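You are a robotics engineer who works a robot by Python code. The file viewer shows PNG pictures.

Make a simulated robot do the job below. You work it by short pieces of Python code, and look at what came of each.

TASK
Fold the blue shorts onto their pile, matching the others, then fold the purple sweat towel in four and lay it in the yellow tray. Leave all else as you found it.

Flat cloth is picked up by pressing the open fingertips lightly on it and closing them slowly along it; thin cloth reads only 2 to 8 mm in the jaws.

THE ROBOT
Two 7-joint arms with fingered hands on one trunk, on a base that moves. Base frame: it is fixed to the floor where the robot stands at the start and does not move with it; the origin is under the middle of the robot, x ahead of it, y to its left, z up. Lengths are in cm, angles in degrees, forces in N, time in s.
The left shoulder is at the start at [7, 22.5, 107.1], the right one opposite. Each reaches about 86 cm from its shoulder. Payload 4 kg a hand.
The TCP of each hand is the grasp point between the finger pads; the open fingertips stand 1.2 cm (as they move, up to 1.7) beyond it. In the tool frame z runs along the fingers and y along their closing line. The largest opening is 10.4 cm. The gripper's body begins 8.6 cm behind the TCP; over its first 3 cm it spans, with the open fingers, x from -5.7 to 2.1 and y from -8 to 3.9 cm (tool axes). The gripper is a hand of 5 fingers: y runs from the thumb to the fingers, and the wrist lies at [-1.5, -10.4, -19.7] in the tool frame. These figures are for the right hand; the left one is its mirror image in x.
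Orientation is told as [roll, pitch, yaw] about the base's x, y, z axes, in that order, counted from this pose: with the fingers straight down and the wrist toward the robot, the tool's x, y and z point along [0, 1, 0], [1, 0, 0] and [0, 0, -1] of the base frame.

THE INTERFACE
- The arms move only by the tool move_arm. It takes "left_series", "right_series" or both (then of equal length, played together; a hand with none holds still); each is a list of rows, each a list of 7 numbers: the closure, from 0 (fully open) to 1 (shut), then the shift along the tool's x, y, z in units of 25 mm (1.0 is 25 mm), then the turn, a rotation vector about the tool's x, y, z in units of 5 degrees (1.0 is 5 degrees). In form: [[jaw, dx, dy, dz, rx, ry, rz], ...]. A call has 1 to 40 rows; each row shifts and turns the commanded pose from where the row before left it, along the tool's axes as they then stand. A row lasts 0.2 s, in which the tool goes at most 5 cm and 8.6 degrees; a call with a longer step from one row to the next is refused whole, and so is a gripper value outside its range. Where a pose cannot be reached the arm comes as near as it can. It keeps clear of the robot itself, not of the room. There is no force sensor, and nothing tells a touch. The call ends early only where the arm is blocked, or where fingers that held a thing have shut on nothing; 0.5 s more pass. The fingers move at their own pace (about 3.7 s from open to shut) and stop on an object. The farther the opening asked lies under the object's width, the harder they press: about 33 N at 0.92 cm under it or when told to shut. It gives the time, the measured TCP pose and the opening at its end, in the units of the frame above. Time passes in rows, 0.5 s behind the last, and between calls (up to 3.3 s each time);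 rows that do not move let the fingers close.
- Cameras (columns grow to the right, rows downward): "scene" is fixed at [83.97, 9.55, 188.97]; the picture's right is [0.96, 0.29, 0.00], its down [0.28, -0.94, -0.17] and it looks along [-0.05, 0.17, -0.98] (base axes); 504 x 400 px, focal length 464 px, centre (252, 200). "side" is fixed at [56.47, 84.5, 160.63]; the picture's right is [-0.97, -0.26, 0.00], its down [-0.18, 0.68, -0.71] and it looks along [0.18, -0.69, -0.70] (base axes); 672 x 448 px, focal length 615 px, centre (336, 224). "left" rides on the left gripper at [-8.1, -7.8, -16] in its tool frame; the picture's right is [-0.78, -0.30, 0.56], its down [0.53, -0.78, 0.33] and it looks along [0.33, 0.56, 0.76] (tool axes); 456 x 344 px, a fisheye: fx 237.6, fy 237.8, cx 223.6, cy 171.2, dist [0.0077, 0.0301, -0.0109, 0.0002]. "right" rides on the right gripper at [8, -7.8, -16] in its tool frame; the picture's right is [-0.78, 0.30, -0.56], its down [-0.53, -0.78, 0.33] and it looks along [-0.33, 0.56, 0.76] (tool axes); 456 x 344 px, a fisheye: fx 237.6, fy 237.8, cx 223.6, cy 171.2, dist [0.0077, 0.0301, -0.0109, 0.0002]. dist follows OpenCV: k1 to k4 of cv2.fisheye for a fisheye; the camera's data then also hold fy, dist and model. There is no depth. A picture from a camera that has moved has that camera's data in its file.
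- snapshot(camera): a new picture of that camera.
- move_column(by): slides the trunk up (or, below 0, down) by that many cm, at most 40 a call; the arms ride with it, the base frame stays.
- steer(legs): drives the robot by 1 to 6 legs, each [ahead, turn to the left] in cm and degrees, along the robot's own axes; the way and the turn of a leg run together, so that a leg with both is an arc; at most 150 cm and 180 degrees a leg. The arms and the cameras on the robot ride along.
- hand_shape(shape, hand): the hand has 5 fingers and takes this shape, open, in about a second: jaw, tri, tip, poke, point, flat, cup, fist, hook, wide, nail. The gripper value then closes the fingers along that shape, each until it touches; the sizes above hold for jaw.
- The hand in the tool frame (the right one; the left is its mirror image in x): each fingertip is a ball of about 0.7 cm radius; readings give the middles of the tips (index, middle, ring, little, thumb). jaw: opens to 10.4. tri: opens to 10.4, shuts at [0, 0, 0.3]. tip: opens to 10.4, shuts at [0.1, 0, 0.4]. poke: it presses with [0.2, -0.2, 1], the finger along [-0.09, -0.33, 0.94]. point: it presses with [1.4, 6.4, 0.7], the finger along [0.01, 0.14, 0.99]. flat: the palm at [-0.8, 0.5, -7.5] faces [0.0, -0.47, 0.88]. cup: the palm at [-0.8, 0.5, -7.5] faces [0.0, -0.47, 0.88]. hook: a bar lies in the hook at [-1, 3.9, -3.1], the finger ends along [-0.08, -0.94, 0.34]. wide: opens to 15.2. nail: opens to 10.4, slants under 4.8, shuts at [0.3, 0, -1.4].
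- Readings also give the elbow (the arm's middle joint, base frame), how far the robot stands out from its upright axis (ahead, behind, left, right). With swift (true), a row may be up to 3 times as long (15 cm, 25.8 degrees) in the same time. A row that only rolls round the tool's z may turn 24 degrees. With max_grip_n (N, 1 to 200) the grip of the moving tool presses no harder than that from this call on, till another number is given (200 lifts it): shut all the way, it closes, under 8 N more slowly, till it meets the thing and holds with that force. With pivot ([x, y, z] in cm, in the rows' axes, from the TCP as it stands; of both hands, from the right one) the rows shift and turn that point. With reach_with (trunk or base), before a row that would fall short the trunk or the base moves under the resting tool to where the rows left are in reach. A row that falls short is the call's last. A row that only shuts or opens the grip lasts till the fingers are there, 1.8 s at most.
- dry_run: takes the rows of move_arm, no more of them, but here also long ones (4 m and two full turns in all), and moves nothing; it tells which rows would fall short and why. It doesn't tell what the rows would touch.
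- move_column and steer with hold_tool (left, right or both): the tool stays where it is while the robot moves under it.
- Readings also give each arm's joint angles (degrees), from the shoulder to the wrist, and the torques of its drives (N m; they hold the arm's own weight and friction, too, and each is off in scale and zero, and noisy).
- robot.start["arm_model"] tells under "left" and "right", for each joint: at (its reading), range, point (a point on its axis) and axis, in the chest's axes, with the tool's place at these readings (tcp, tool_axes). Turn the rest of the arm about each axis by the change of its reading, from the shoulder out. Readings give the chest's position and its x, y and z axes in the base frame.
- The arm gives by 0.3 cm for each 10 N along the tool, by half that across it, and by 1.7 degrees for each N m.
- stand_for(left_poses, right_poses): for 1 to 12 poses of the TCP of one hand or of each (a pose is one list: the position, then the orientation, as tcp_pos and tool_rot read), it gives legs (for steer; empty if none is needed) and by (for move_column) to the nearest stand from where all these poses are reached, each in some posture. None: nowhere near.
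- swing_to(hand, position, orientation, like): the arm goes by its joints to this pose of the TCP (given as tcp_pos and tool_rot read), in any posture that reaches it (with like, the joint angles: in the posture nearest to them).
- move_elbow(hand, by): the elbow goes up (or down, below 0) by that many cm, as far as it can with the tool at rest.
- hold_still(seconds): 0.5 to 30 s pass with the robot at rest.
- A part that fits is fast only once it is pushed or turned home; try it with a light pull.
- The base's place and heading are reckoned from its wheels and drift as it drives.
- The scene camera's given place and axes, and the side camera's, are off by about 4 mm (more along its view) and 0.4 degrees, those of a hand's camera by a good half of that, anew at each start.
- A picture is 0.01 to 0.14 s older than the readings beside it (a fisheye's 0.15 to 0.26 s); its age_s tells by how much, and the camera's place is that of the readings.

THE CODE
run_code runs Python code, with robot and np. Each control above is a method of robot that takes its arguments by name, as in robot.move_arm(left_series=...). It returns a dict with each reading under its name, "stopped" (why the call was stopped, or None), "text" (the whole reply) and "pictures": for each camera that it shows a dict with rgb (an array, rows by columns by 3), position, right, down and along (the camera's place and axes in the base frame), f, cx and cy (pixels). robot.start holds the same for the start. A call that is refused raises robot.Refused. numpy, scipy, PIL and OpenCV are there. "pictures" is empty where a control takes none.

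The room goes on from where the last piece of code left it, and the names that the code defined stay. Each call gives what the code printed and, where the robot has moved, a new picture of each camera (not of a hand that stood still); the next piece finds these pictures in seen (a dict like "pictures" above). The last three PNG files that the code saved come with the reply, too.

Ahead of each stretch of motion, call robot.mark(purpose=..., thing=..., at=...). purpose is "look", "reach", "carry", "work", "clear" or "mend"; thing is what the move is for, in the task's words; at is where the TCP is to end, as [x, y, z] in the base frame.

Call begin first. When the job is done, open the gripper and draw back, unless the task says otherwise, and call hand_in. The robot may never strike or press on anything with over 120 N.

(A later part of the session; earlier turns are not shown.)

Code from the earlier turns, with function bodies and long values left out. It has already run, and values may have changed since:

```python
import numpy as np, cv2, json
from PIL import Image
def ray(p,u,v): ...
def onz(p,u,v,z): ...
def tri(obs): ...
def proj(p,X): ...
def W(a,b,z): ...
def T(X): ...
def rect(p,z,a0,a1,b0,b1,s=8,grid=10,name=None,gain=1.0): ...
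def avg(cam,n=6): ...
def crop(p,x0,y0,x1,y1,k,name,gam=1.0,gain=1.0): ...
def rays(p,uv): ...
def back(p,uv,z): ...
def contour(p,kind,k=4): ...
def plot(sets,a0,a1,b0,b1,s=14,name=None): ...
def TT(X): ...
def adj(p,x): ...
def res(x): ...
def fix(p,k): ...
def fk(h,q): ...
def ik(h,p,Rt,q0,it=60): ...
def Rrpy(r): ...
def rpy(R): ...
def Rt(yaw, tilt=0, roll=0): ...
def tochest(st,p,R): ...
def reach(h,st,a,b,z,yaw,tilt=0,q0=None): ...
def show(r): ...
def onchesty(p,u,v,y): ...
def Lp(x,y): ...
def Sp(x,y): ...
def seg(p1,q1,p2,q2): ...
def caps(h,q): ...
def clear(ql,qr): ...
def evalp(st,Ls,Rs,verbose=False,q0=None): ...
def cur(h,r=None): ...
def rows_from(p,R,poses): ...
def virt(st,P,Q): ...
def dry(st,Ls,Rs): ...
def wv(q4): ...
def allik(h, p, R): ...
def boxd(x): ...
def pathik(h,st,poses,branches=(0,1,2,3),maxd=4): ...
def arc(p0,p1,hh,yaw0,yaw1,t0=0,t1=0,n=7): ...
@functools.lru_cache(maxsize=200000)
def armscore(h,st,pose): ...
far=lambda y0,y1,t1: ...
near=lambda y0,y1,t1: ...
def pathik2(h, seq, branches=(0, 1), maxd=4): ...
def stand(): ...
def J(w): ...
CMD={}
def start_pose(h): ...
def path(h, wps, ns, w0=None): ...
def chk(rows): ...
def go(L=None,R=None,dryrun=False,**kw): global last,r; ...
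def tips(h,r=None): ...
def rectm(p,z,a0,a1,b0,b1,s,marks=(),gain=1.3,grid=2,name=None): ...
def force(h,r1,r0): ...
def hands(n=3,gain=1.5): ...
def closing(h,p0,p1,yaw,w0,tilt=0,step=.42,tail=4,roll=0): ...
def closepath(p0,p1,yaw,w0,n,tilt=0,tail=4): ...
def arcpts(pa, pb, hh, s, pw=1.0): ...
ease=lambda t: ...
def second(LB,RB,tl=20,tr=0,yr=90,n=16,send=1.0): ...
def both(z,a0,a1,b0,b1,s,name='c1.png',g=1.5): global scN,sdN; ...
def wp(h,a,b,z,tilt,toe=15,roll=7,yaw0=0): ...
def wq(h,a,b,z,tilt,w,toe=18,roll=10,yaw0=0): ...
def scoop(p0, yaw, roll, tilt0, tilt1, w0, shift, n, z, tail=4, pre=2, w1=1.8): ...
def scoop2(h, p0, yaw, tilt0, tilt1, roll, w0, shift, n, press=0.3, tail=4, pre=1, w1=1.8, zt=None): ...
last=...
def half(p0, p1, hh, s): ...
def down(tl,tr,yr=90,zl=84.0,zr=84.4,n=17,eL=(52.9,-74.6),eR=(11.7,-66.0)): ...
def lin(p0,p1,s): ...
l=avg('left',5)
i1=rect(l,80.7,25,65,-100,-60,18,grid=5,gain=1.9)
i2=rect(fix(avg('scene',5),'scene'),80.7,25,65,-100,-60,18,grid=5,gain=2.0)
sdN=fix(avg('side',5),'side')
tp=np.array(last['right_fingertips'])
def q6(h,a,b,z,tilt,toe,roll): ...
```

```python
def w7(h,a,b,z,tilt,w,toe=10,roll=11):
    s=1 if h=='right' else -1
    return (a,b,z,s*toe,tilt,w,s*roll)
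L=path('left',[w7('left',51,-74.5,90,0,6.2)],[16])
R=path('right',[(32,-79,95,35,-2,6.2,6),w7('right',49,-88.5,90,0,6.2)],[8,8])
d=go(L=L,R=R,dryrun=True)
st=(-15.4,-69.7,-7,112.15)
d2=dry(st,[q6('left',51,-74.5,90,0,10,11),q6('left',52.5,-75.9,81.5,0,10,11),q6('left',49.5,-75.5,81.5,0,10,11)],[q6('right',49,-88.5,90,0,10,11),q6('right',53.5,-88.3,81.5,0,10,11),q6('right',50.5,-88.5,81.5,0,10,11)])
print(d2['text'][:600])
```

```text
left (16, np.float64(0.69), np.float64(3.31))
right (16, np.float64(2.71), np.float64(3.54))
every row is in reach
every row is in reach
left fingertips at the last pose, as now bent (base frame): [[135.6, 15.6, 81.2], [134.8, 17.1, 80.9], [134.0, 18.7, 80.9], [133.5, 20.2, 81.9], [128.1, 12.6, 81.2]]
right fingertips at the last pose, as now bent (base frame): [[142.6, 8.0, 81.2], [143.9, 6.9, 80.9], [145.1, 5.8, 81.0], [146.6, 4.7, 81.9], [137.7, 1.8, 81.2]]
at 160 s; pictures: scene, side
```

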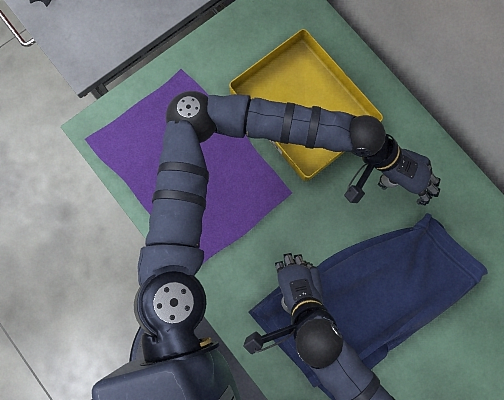

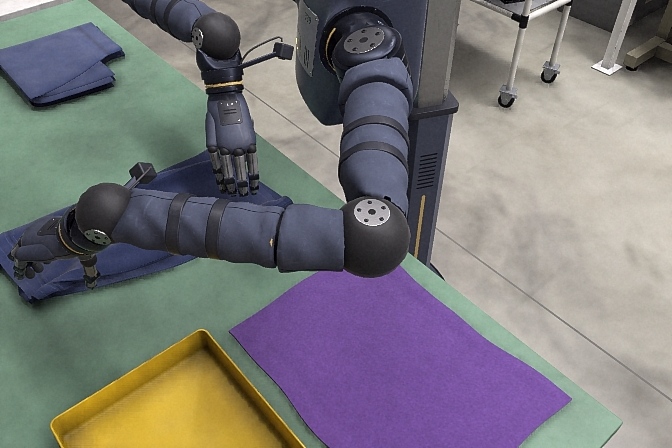

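```python
robot.mark(purpose='reach',thing='blue shorts waistband',at=[float(x) for x in L[-1][0]])
go(L=L,R=R)
last=r=robot.steer(legs=[[0,18]],hold_tool='both');CMD.clear();show(r)
l=avg('left',4);r_=avg('right',4)
i1=rect(l,80.7,35,65,-100,-65,20,grid=5,gain=1.9);i2=rect(r_,80.7,35,65,-100,-65,20,grid=5,gain=1.7)
Image.fromarray(np.hstack([i1,i2])).save('c1.png')
print(TT(np.array([l['position'],r_['position']])))
```

```text
left (16, np.float64(0.69), np.float64(3.31))
right (16, np.float64(2.71), np.float64(3.54))
left err [-0.04  0.01 -0.16]
right err [-0.06  0.07 -0.01]
left T [ 50.96 -74.49  89.84] rot [-11.2  -0.2  45. ] w 6.29 q [ 74.7  52.5 -75.3 101.   51.9 -68.5  70. ] elb [ 30.05 -38.66 107.  ] tq [12.33  2.    5.92  1.33 -0.74  0.4  -0.06]
right T [ 48.94 -88.43  89.99] rot [11.1  0.  65.1] w 6.23 q [ 83.4   4.6 -83.4  57.1  78.9 -53.2  21.7] elb [  11.08 -107.75  108.6 ] tq [23.09 -0.3   9.32  1.81  0.04  0.74  0.15]
base [-15.49 -69.67] -24.9 chest [-15.35 -70.   112.16] t 163.4 stopped None
["left joints allow a turn about the tool's z of: [150.0, -150.0]", "right joints allow a turn about the tool's z of: [70.0, -40.0]"]
left T [ 51.02 -74.3   89.8 ] rot [-11.3  -0.1  45.7] w 6.29 q [ 77.7  23.5 -77.1  81.7  52.4 -66.5  61.3] elb [ 25.73 -40.7  106.  ] tq [15.14  0.48  5.87  1.59 -0.63  0.44  0.02]
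right T [ 49.02 -88.21  89.99] rot [10.9 -0.2 65.5] w 6.23 q [ 82.6  35.4 -84.   82.7  71.5 -54.1  37.6] elb [  14.66 -113.78  108.8 ] tq [20.72  0.87 11.31  1.48 -0.05  0.63 -0.02]
base [-15.09 -70.42] -6.7 chest [-15.3  -70.01 112.16] t 167.0 stopped None
[[ 42.48 -77.74 107.08]
 [ 40.31 -84.88 107.08]]
at 167 s; pictures: scene, right, left, side, c1.png
```

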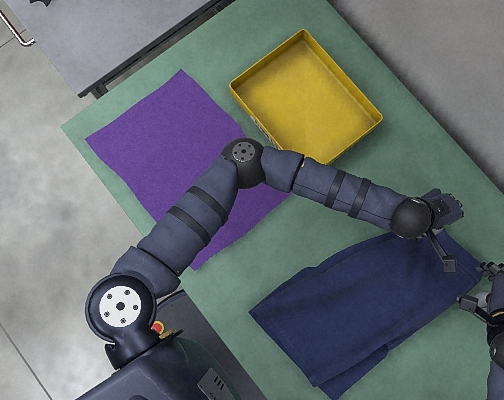

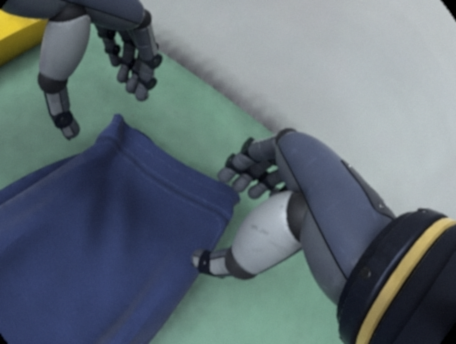

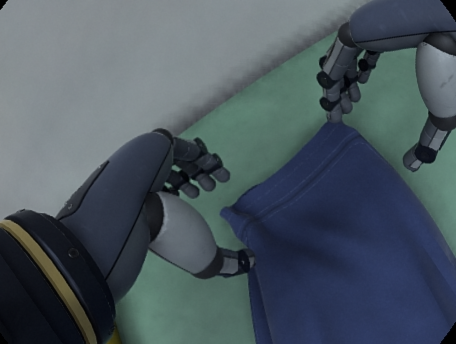

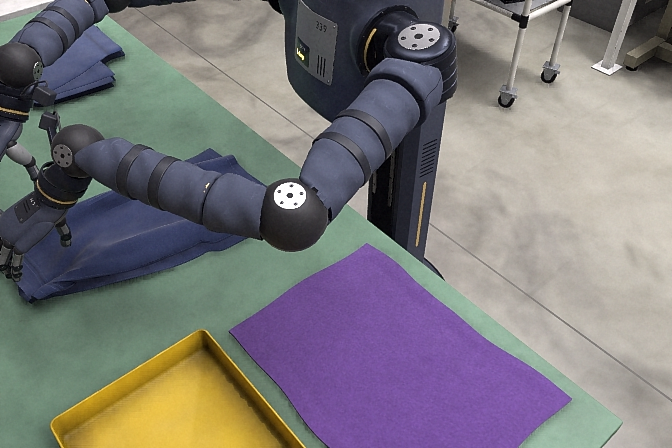

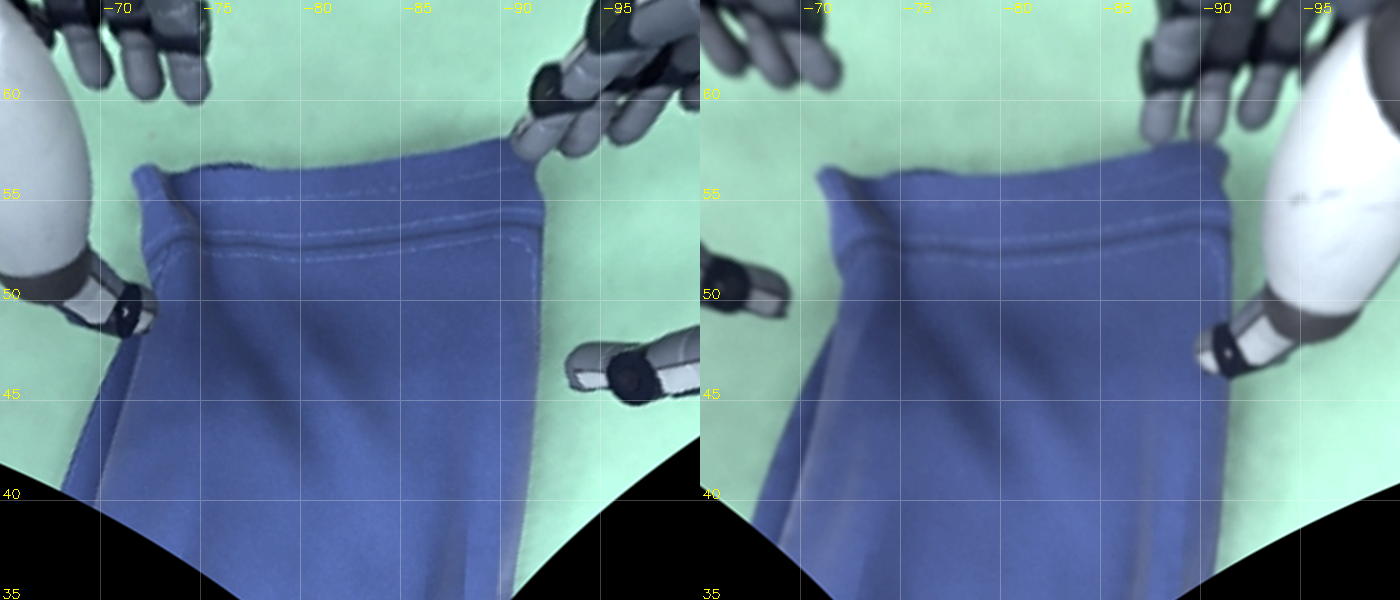

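```python
r0=last
L=path('left',[w7('left',51.6,-75.3,84.5,2,5.7,9,11),w7('left',51.65,-75.3,82.2,2,5.7,9,11),w7('left',51.65,-75.3,81.35,2,5.7,9,11)],[4,3,3])
R=path('right',[w7('right',51.5,-88.3,84.5,1,5.7,9,11),w7('right',51.55,-88.2,82.2,1,5.7,9,11),w7('right',51.55,-88.2,81.25,1,5.7,9,11)],[4,3,3])
d=go(L=L,R=R,dryrun=True)
if 'every row' in d['text']:
    robot.mark(purpose='reach',thing='blue shorts waistband',at=[float(x) for x in L[-1][0]])
    go(L=L,R=R)
    for h in['left','right']: print(h,np.round(tips(h),2),np.round(force(h,last,r0),1))
    l,r_=hands()
    sdN=fix(avg('side',3),'side');crop(sdN,0,180,180,320,6,'c2.png',1.0,1.8)
```

```text
left (10, np.float64(1.63), np.float64(0.5))
right (10, np.float64(1.88), np.float64(0.38))
every row is in reach
left (10, np.float64(1.63), np.float64(0.5))
right (10, np.float64(1.88), np.float64(0.38))
left err [-0.06 -0.03  0.44]
right err [-0.04  0.04  0.43]
left T [ 51.59 -75.33  81.79] rot [-11.2  -1.8  46.1] w 5.7 q [ 70.9  20.8 -80.7  76.5  44.1 -57.8  64.4] elb [ 25.12 -42.09 102.1 ] tq [12.17 -0.1   3.29  1.07 -0.07 -0.18 -0.22]
right T [ 51.51 -88.16  81.68] rot [10.8 -1.1 64.2] w 5.68 q [ 74.5  30.2 -84.8  72.3  66.7 -45.4  35.3] elb [  15.55 -111.21  104.4 ] tq [17.71  1.81  7.59  1.32  0.1   0.31 -0.03]
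base [-15.09 -70.42] -6.7 chest [-15.47 -69.98 112.14] t 169.5 stopped None
["left joints allow a turn about the tool's z of: [90.0, -90.0]", "right joints allow a turn about the tool's z of: [100.0, -60.0]"]
left [[ 54.99 -76.43  81.61]
 [ 55.36 -74.91  81.26]
 [ 55.6  -73.27  81.33]
 [ 56.02 -71.62  82.27]
 [ 48.06 -75.01  81.4 ]] [0.  1.1 5.6]
right [[ 54.85 -87.01  81.43]
 [ 55.14 -88.56  81.12]
 [ 55.45 -90.26  81.22]
 [ 55.89 -91.83  82.11]
 [ 48.   -88.56  81.33]] [2.  1.3 4.9]
at 169 s; pictures: scene, right, left, side, hands.png, c2.png
```

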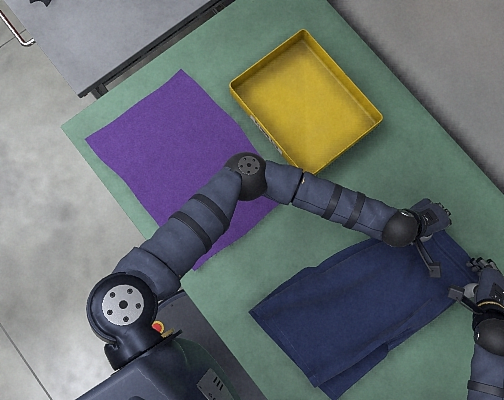

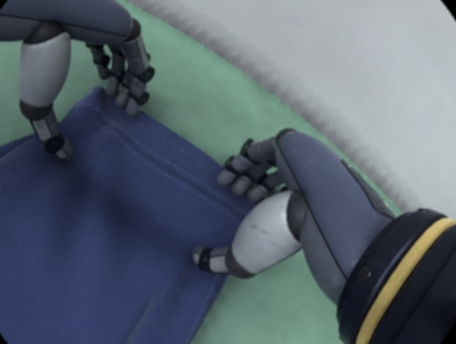

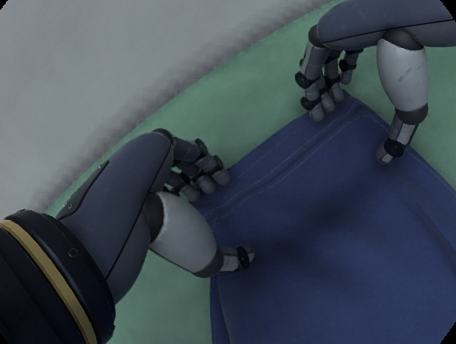

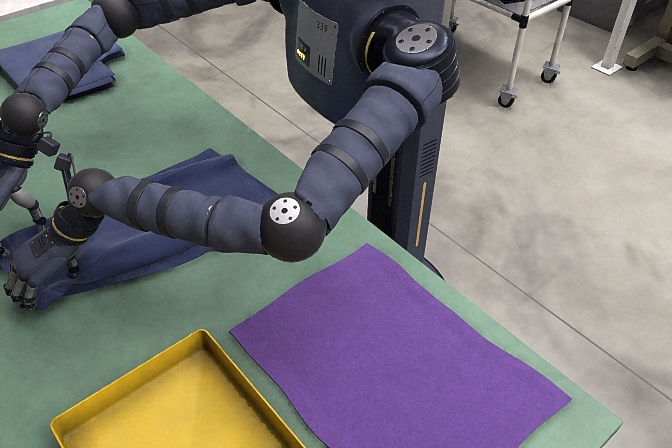

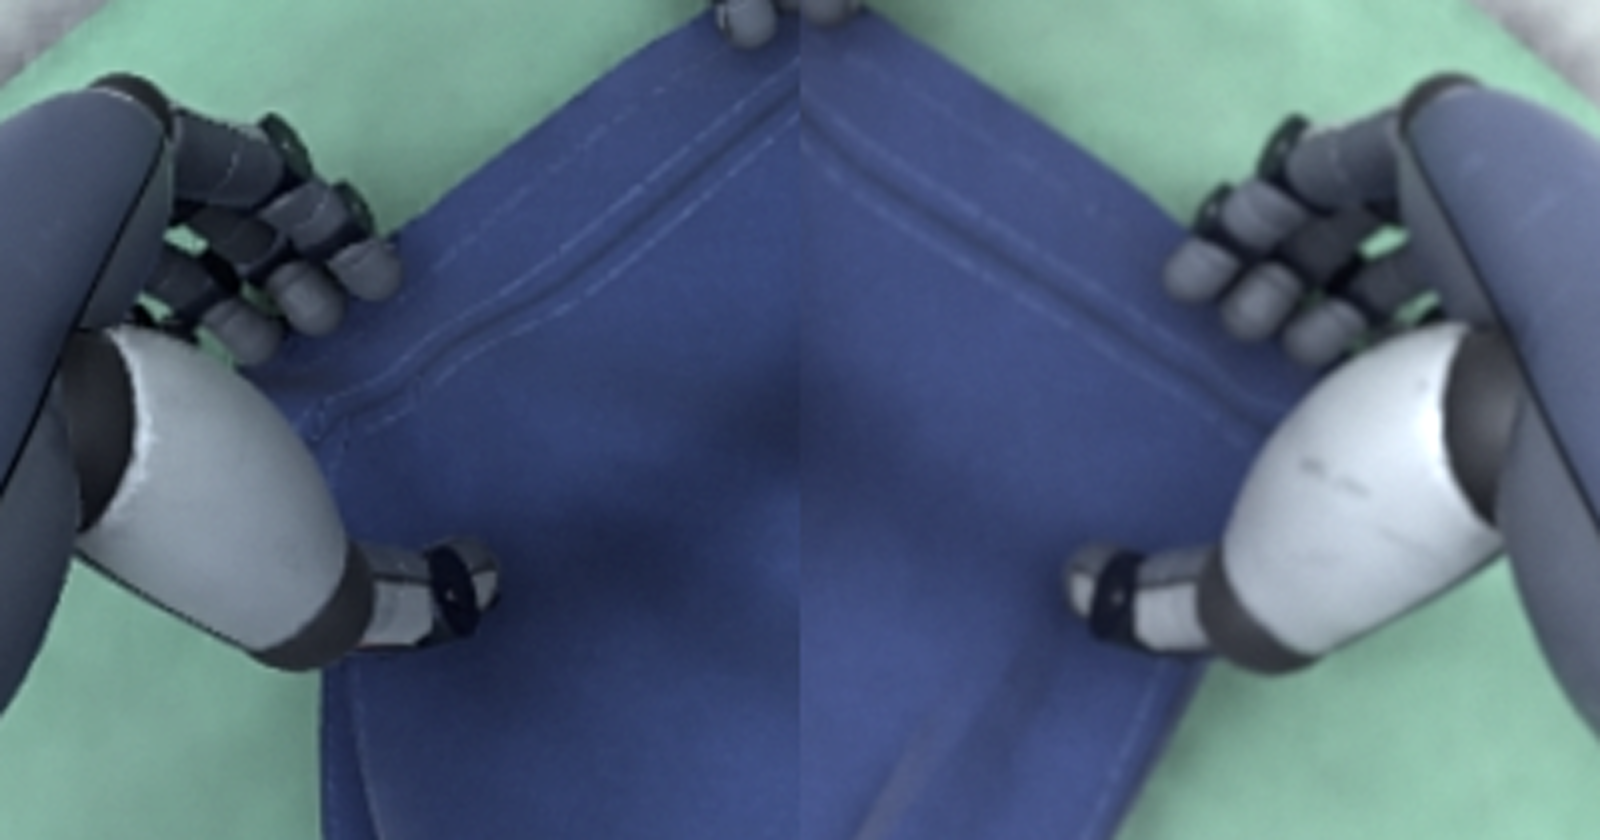

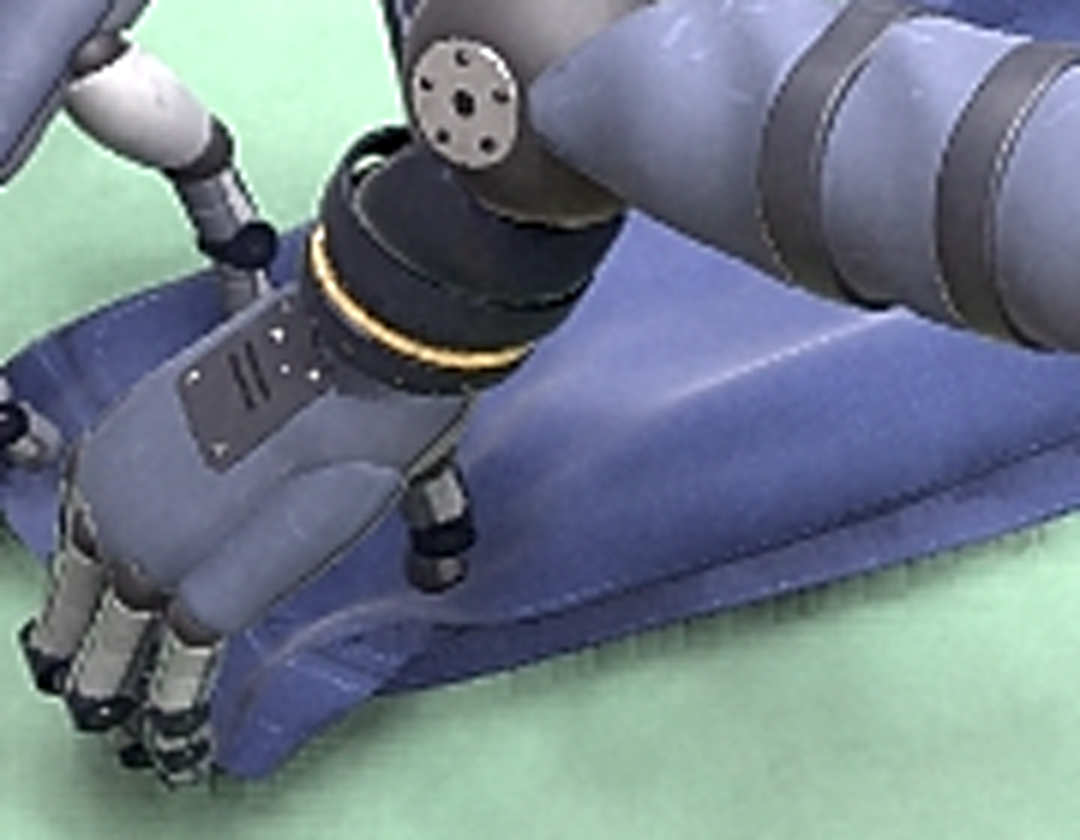

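```python
def closing(h,p0,p1,yaw,tilt0,tilt1,roll,w0,n,tail=4,w1=1.8,wend=.9):
    p0=np.array(p0,float);p1=np.array(p1,float);out=[]
    ws=list(np.linspace(w0,w1,n+1)[1:])+[max(wend,w1-.5*(k+1)) for k in range(tail)]
    for i,w in enumerate(ws):
        s=(w0-w)/(w0-wend)
        out.append((W(*(p0+(p1-p0)*s)),Rt(yaw,tilt0+(tilt1-tilt0)*s,roll),1.0 if i>=n else J(w)))
    return out
L=closing('left',(51.65,-75.3,81.35),(49.3,-75.15,81.45),-9,2,2,-11,5.7,10)
R=closing('right',(51.55,-88.2,81.25),(49.2,-88.35,81.35),9,1,1,11,5.7,10)
for k,z in enumerate([82.2,83.4,84.8,86]):
    L.append((W(49.3-.5*(k+1),-75.15,z),Rt(-9,2,-11),1.));R.append((W(49.2-.5*(k+1),-88.35,z),Rt(9,1,11),1.))
d=go(L=L,R=R,dryrun=True)
if 'every row' in d['text']:
    robot.mark(purpose='work',thing='blue shorts',at=[float(x) for x in L[-1][0]])
    go(L=L,R=R)
    l,r_=hands()
    sdN=fix(avg('side',3),'side');crop(sdN,0,170,200,320,6,'c2.png',1.0,1.8)
    scN=fix(avg('scene',3),'scene');crop(scN,340,180,504,350,6,'c3.png',1.0,1.8)
```

```text
left (18, np.float64(1.49), np.float64(0.0))
right (18, np.float64(1.49), np.float64(0.0))
every row is in reach
left (18, np.float64(1.49), np.float64(0.0))
right (18, np.float64(1.49), np.float64(0.0))
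left err [-0.04 -0.02  0.  ]
right err [-0.01  0.04  0.07]
left T [ 47.26 -75.17  86.  ] rot [-11.1  -1.8  46.1] w 0.73 q [ 72.3  25.1 -78.5  90.7  43.2 -67.4  69.9] elb [ 24.82 -39.74 103.2 ] tq [13.93  1.12  5.6   1.83 -0.98  0.11 -0.03]
right T [ 47.19 -88.31  86.07] rot [10.9 -0.9 64.2] w 0.62 q [ 78.   37.8 -84.6  87.8  64.4 -51.3  43.6] elb [  13.4  -114.78  106.6 ] tq [19.65  1.96 11.69  1.31 -0.24  0.46 -0.16]
base [-15.09 -70.42] -6.7 chest [-15.3  -70.01 112.13] t 174.1 stopped None
["left joints allow a turn about the tool's z of: [120.0, -110.0]", "right joints allow a turn about the tool's z of: [130.0, -90.0]"]
at 174 s; pictures: scene, right, left, side, hands.png, c2.png, c3.png
```

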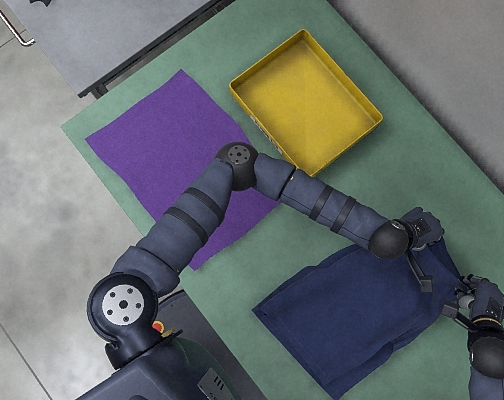

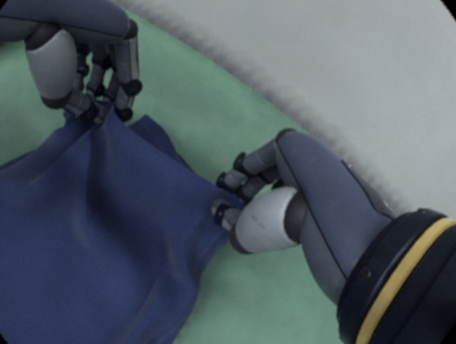

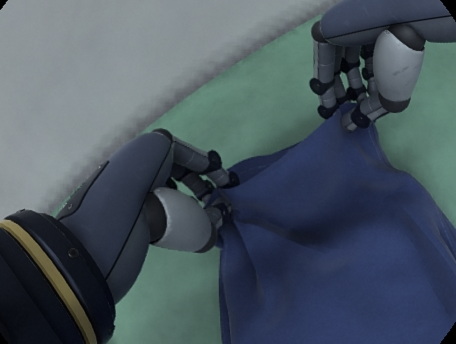

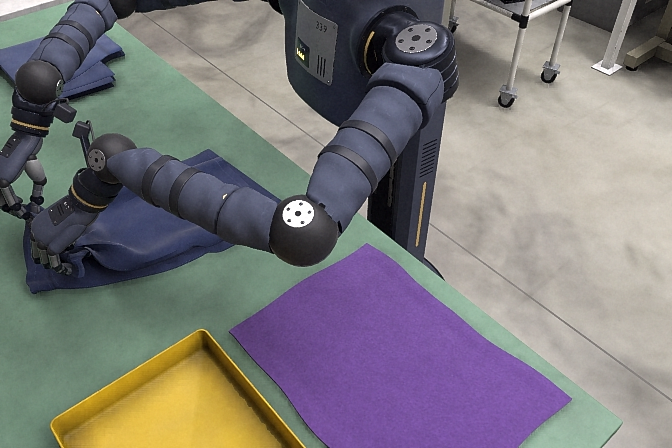

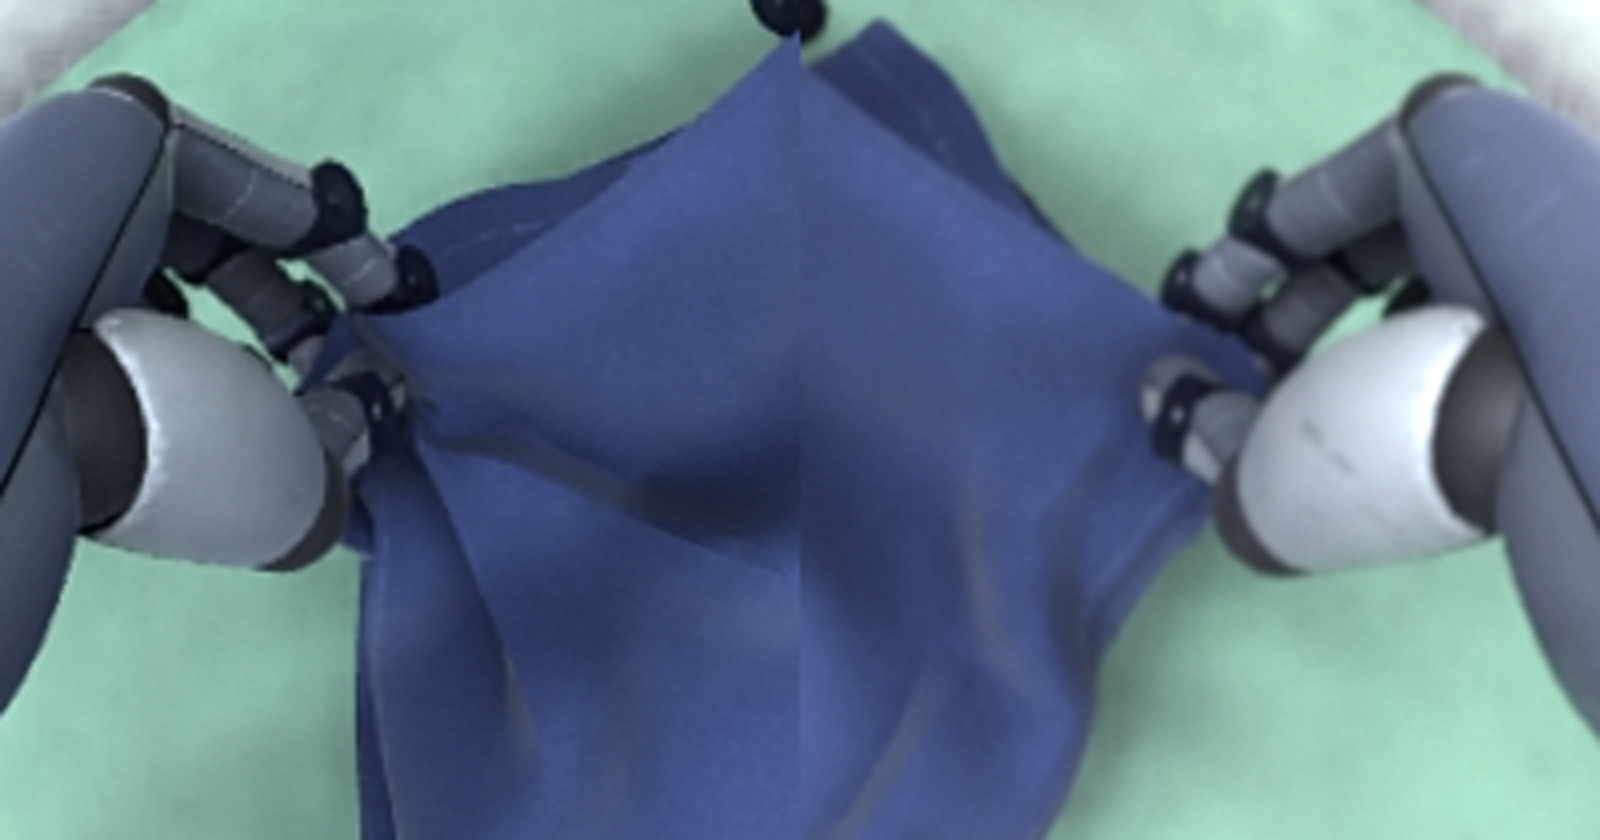

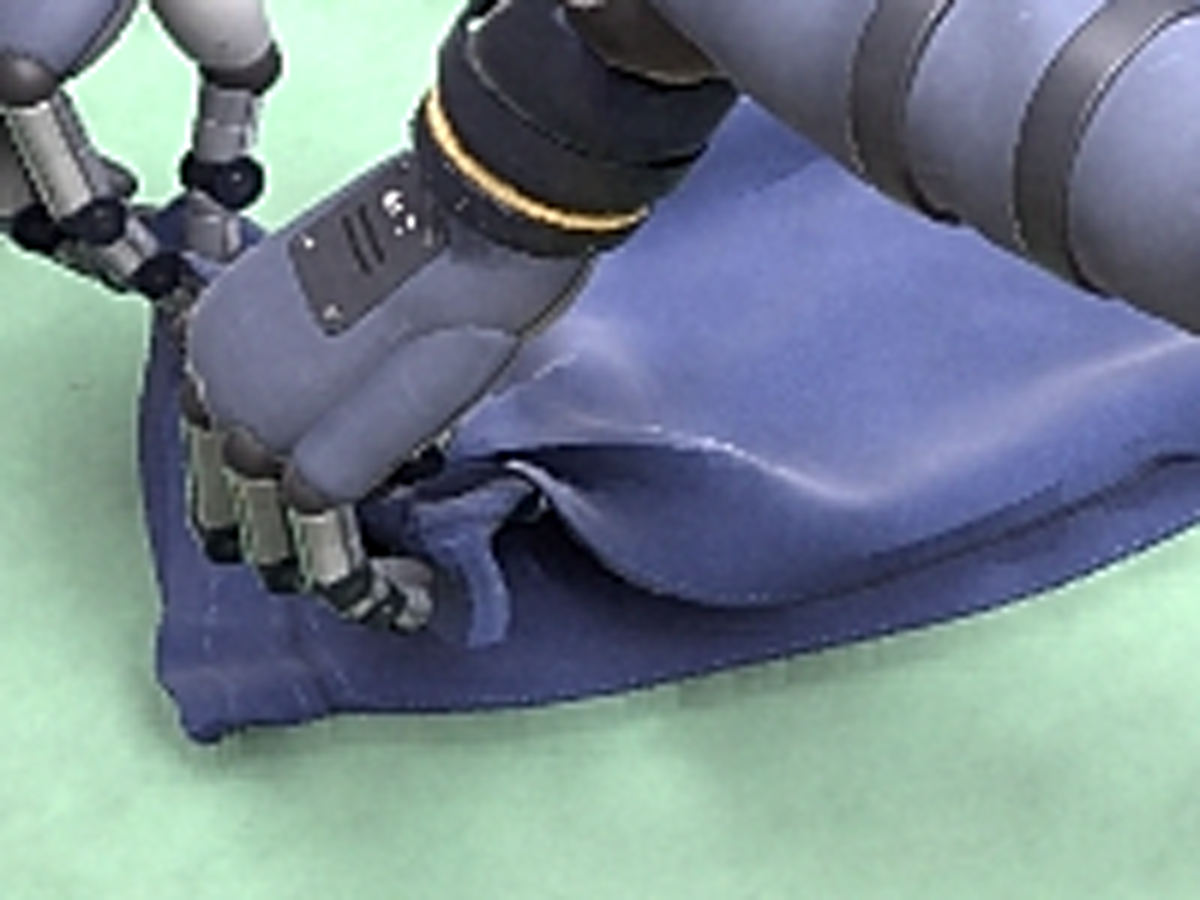

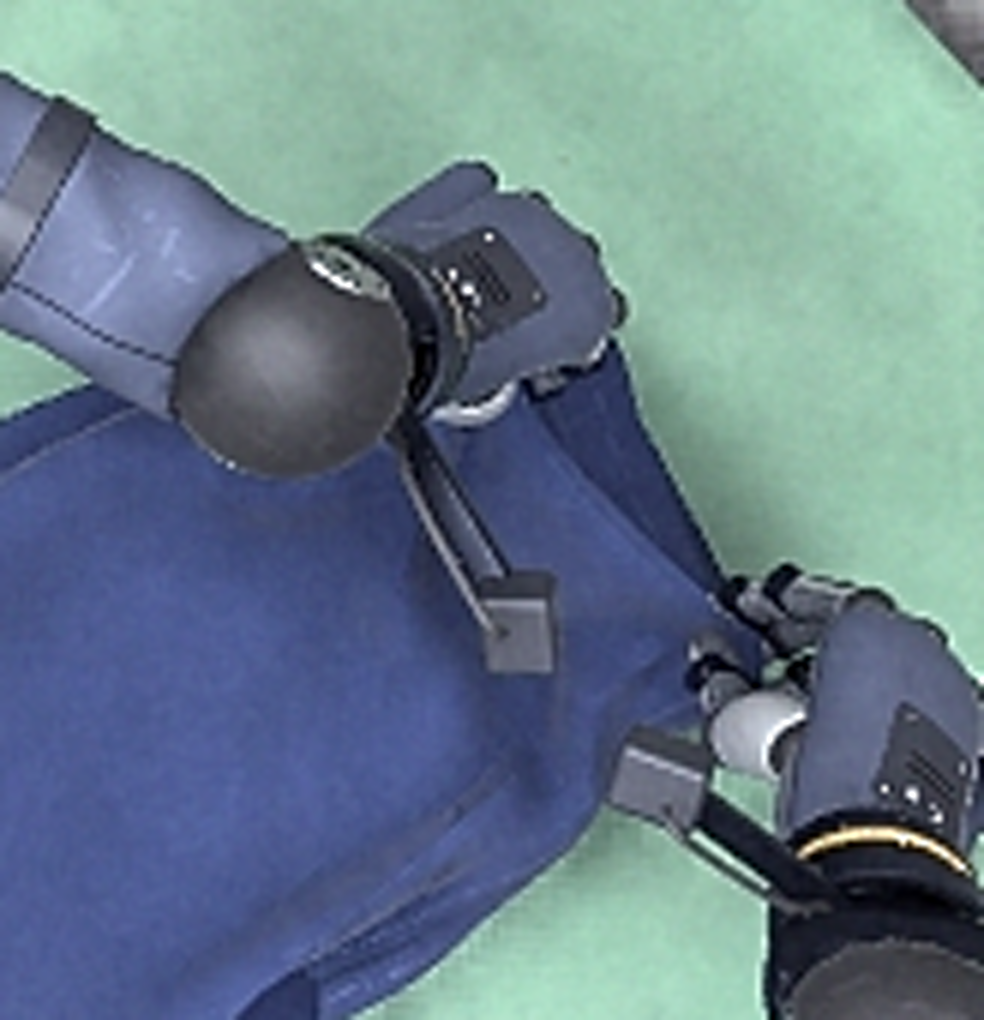

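```python
l=avg('left',6);r_=avg('right',6);sdN=fix(avg('side',6),'side');scN=fix(avg('scene',4),'scene')
i1=rect(l,80.4,35,62,-98,-66,15,grid=5,gain=2.2);i2=rect(r_,80.4,35,62,-98,-66,15,grid=5,gain=2.0);i3=rect(sdN,80.4,35,62,-98,-66,15,grid=5,gain=1.9)
Image.fromarray(np.hstack([i1,i2,i3])).save('c1.png')
crop(l,280,60,420,200,8,'c2.png',1.0,2.6)
crop(r_,40,70,200,200,8,'c3.png',1.0,2.3)
```

```text
at 174 s; pictures: c1.png, c2.png, c3.png
```

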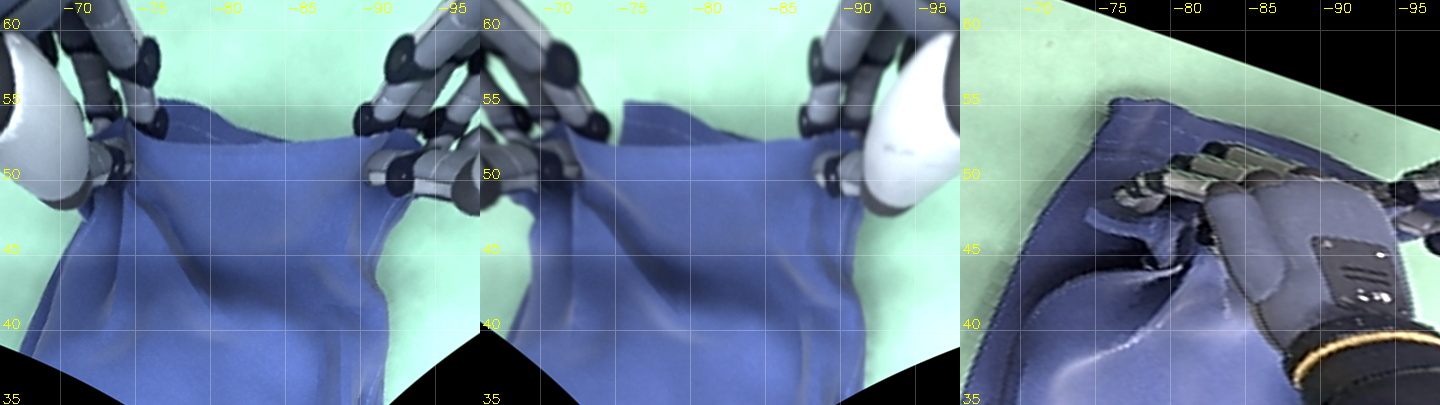

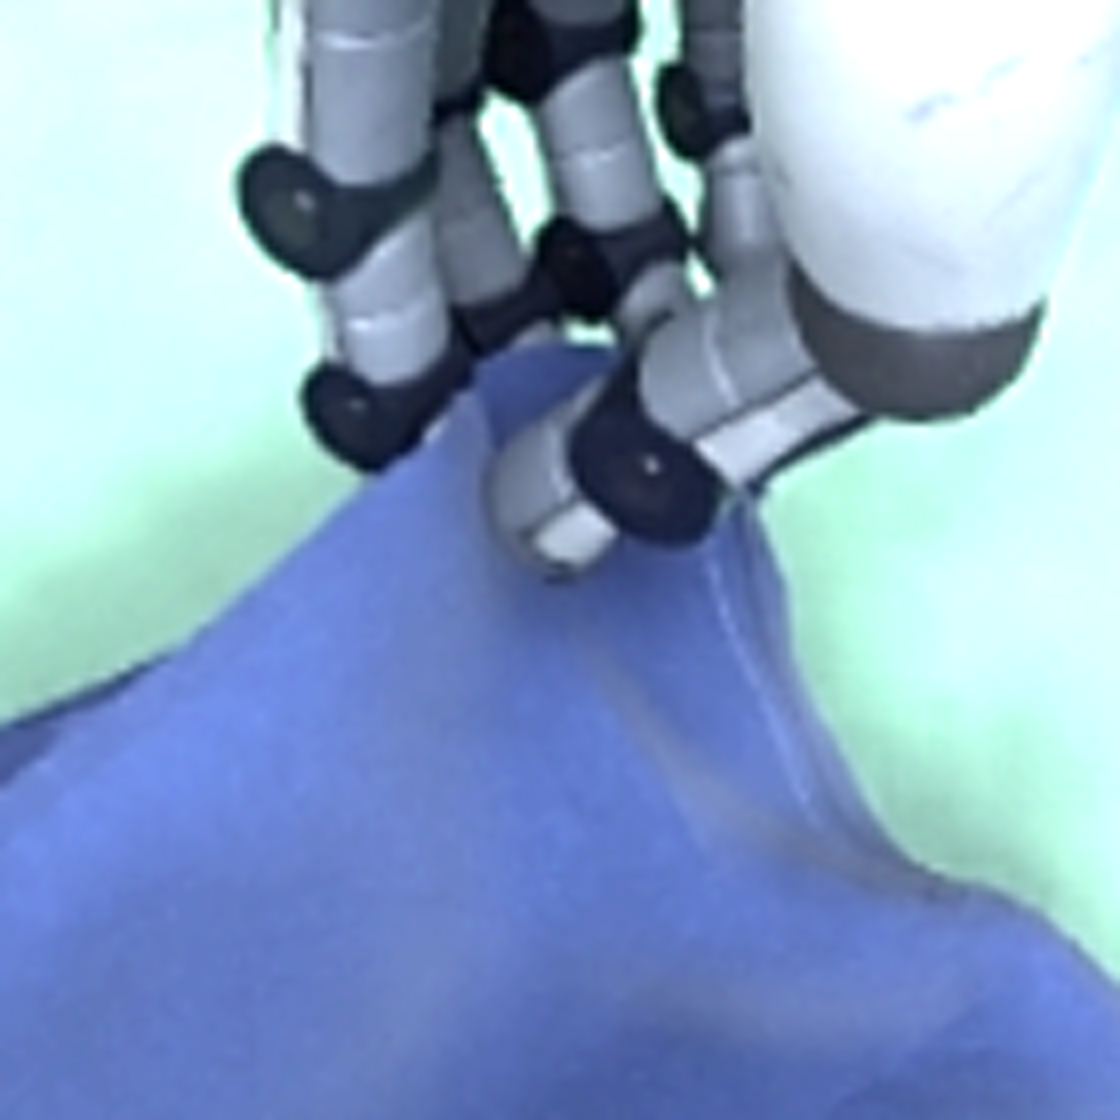

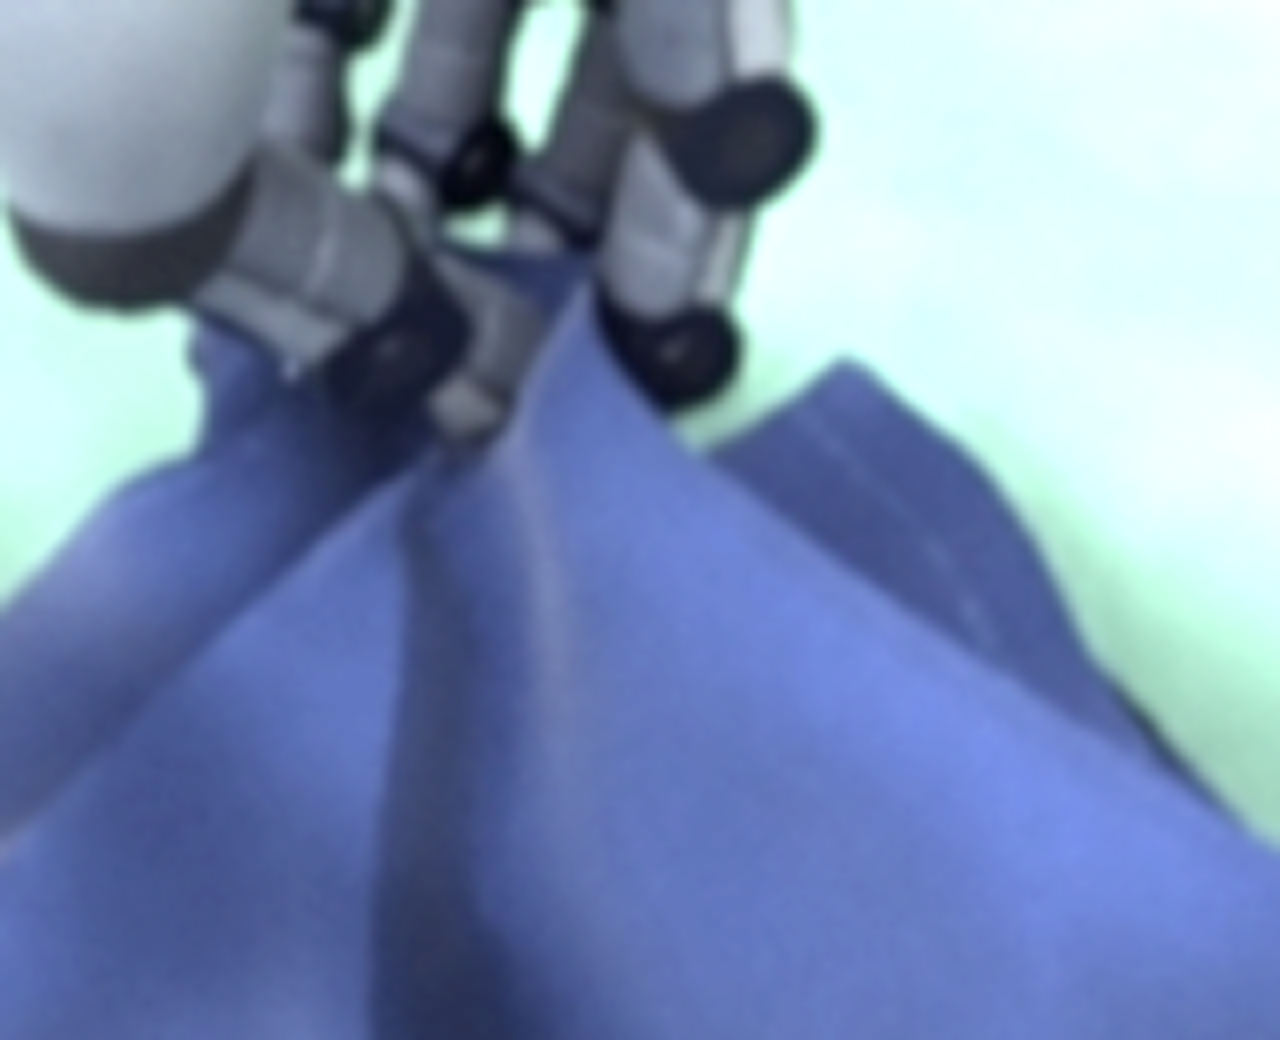

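```python
def thumbpose(h,th,w,yaw,tilt,roll):
    # th: (a,b,z of thumb-tip bottom)
    Rm=Rt(yaw,tilt,roll);y=w/2+.72
    return W(th[0],th[1],th[2]+.7)-Rm@np.array([0,-y,.28]),Rm
L=path('left',[(48.4,-75.8,84,-11,8,0,-9),tuple(T(thumbpose('left',(46.3,-76.2,80.7),.7,-14,14,-7)[0]))+(-14,14,0,-7)],[3,4])
for k,w in enumerate(np.linspace(.7,7.6,14)[1:]):
    p,Rm=thumbpose('left',(46.3,-76.2,80.55),w,-14,14-6*(k+1)/13,-7);L.append((p,Rm,J(w)))
d=go(L=L,dryrun=True)
if 'every row' in d['text']:
    r0=last
    robot.mark(purpose='mend',thing='blue shorts waistband, lower half',at=[float(x) for x in L[-1][0]])
    go(L=L)
    print(np.round(tips('left'),2),np.round(force('left',last,r0),1))
    l=avg('left',4);r_=avg('right',4);sdN=fix(avg('side',4),'side')
    i1=rect(l,80.4,35,62,-98,-66,20,grid=5,gain=2.2);i2=rect(r_,80.4,35,62,-98,-66,20,grid=5,gain=2.0)
    Image.fromarray(np.hstack([i1,i2])).save('c1.png');crop(sdN,0,170,200,320,6,'c2.png',1.0,1.8)
```

```text
left (20, np.float64(0.96), np.float64(2.19))
every row is in reach
left (20, np.float64(0.96), np.float64(2.19))
left err [-0.03  0.08  0.06]
left T [ 50.58 -77.16  82.21] rot [-6.7 -7.7 41.3] w 7.77 q [ 71.4  20.1 -83.8  81.2  35.9 -58.   67.1] elb [ 25.18 -42.54 102.3 ] tq [13.61  0.24  5.    1.65 -0.87  0.02 -0.21]
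right T [ 47.16 -88.31  86.01] rot [10.9 -0.9 64.2] w 0.62 q [ 77.9  37.8 -84.7  87.7  64.3 -51.2  43.6] elb [  13.4  -114.78  106.6 ] tq [20.49  2.96 12.    1.43 -0.21  0.56 -0.05]
base [-15.09 -70.42] -6.7 chest [-15.32 -70.02 112.15] t 178.5 stopped None
["left joints allow a turn about the tool's z of: [40.0, -100.0]"]
[[ 54.8  -78.83  82.43]
 [ 55.23 -77.22  82.28]
 [ 55.6  -75.51  82.49]
 [ 55.73 -73.99  83.61]
 [ 45.81 -76.05  81.27]] [-1.4  1.6  1.7]
at 178 s; pictures: scene, left, side, c1.png, c2.png
```

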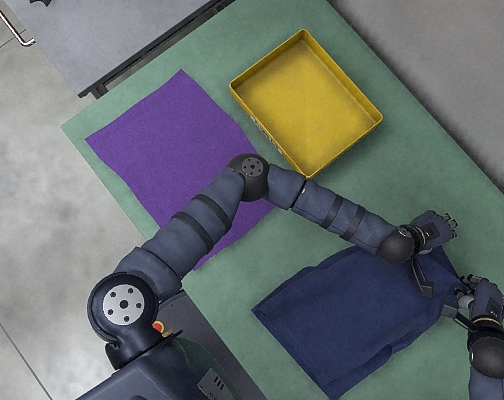

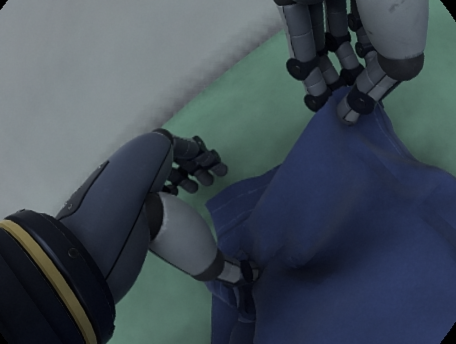

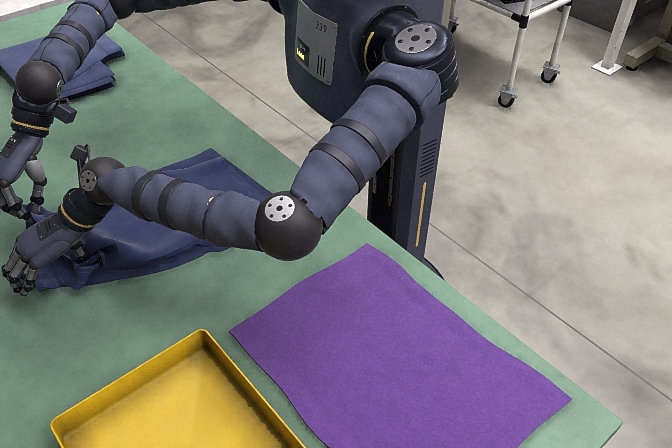

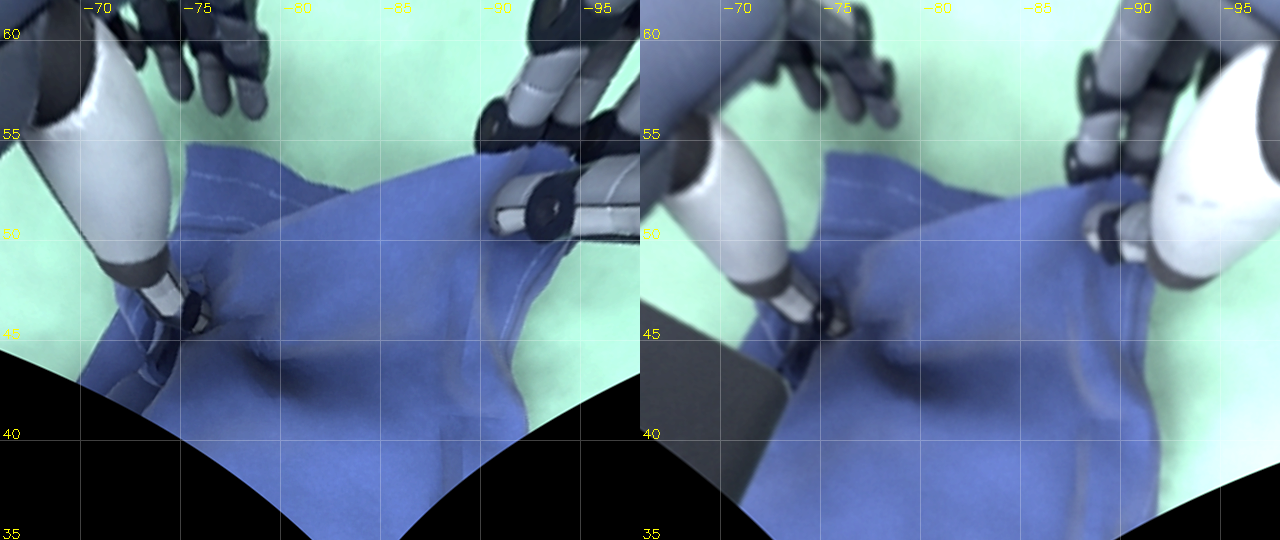

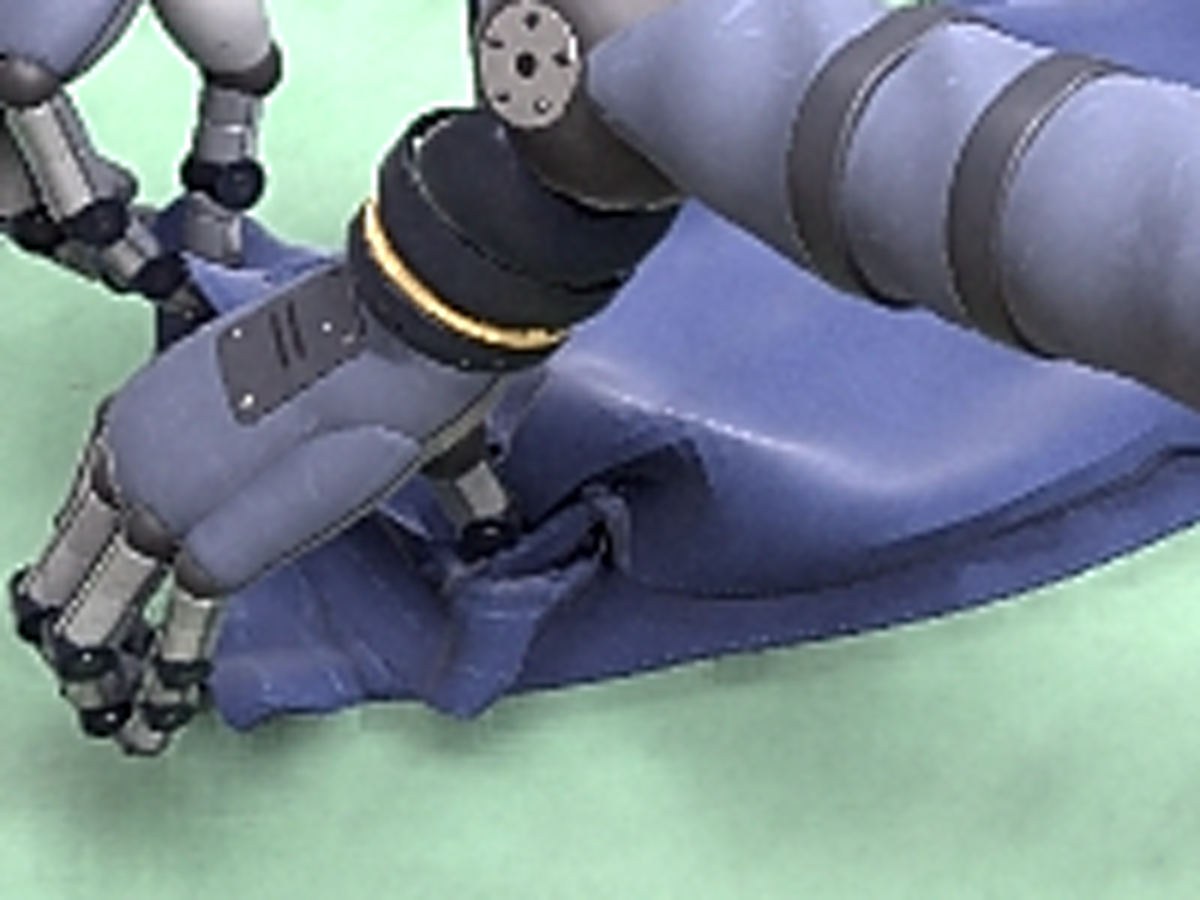

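```python
def thumbpose(h,th,w,yaw,tilt,roll):
    Rm=Rt(yaw,tilt,roll);y=w/2+.82
    return W(th[0],th[1],th[2]+.7)-Rm@np.array([0,-y,.28]),Rm
L=[]
for w,tilt,zb in [(7.2,7.5,80.5),(6.6,7,80.45),(6.1,5,80.4),(6.0,2,80.3),(6.0,0,80.18),(6.0,0,80.15)]:
    p,Rm=thumbpose('left',(45.9,-76.1,zb),w,-14,tilt,-7);L.append((p,Rm,J(w)))
ws=list(np.linspace(6.0,1.9,11)[1:])+[1.5,1.2,1.0,1.0]
for i,w in enumerate(ws):
    p,Rm=thumbpose('left',(45.9+.3*i/13,-76.1,80.15),w,-14,-2*i/13,-7);L.append((p,Rm,1.0 if i>=10 else J(w)))
e=T(L[-1][0]);print(e)
for k,z in enumerate([82.2,83.4,84.8,86]):
    s=(k+1)/4;L.append((W(e[0]+(47.2-e[0])*s,e[1]+(-75.6-e[1])*s,z),Rt(-14+4*s,-2+3*s,-7-4*s),1.))
d=go(L=L,dryrun=True)
if 'every row' in d['text']:
    robot.mark(purpose='mend',thing='blue shorts waistband, lower half',at=[float(x) for x in L[-1][0]])
    go(L=L)
    l=avg('left',4);r_=avg('right',4);sdN=fix(avg('side',4),'side')
    i1=rect(l,80.4,35,62,-98,-66,20,grid=5,gain=2.2);i2=rect(r_,80.4,35,62,-98,-66,20,grid=5,gain=2.0)
    Image.fromarray(np.hstack([i1,i2])).save('c1.png');crop(sdN,0,170,200,320,6,'c2.png',1.0,1.8)
```

```text
[ 47.5  -76.39  81.08]
left (24, np.float64(1.42), np.float64(3.0))
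every row is in reach
left (24, np.float64(1.42), np.float64(3.0))
left err [-0.09  0.04  0.07]
left T [ 47.11 -75.56  86.07] rot [-10.8  -0.7  45.1] w 0.51 q [ 74.   24.5 -80.2  89.6  45.8 -66.7  69.1] elb [ 25.19 -40.1  104.  ] tq [14.94  1.08  5.94  1.27 -0.86  0.14 -0.07]
right T [ 47.17 -88.28  86.07] rot [11.  -0.9 64.3] w 0.59 q [ 77.9  37.8 -84.6  87.7  64.4 -51.2  43.6] elb [  13.4  -114.78  106.6 ] tq [19.82  3.22 11.06  1.33 -0.35  0.37 -0.07]
base [-15.09 -70.42] -6.7 chest [-15.32 -70.02 112.14] t 183.8 stopped None
["left joints allow a turn about the tool's z of: [120.0, -110.0]"]
at 184 s; pictures: scene, left, side, c1.png, c2.png
```

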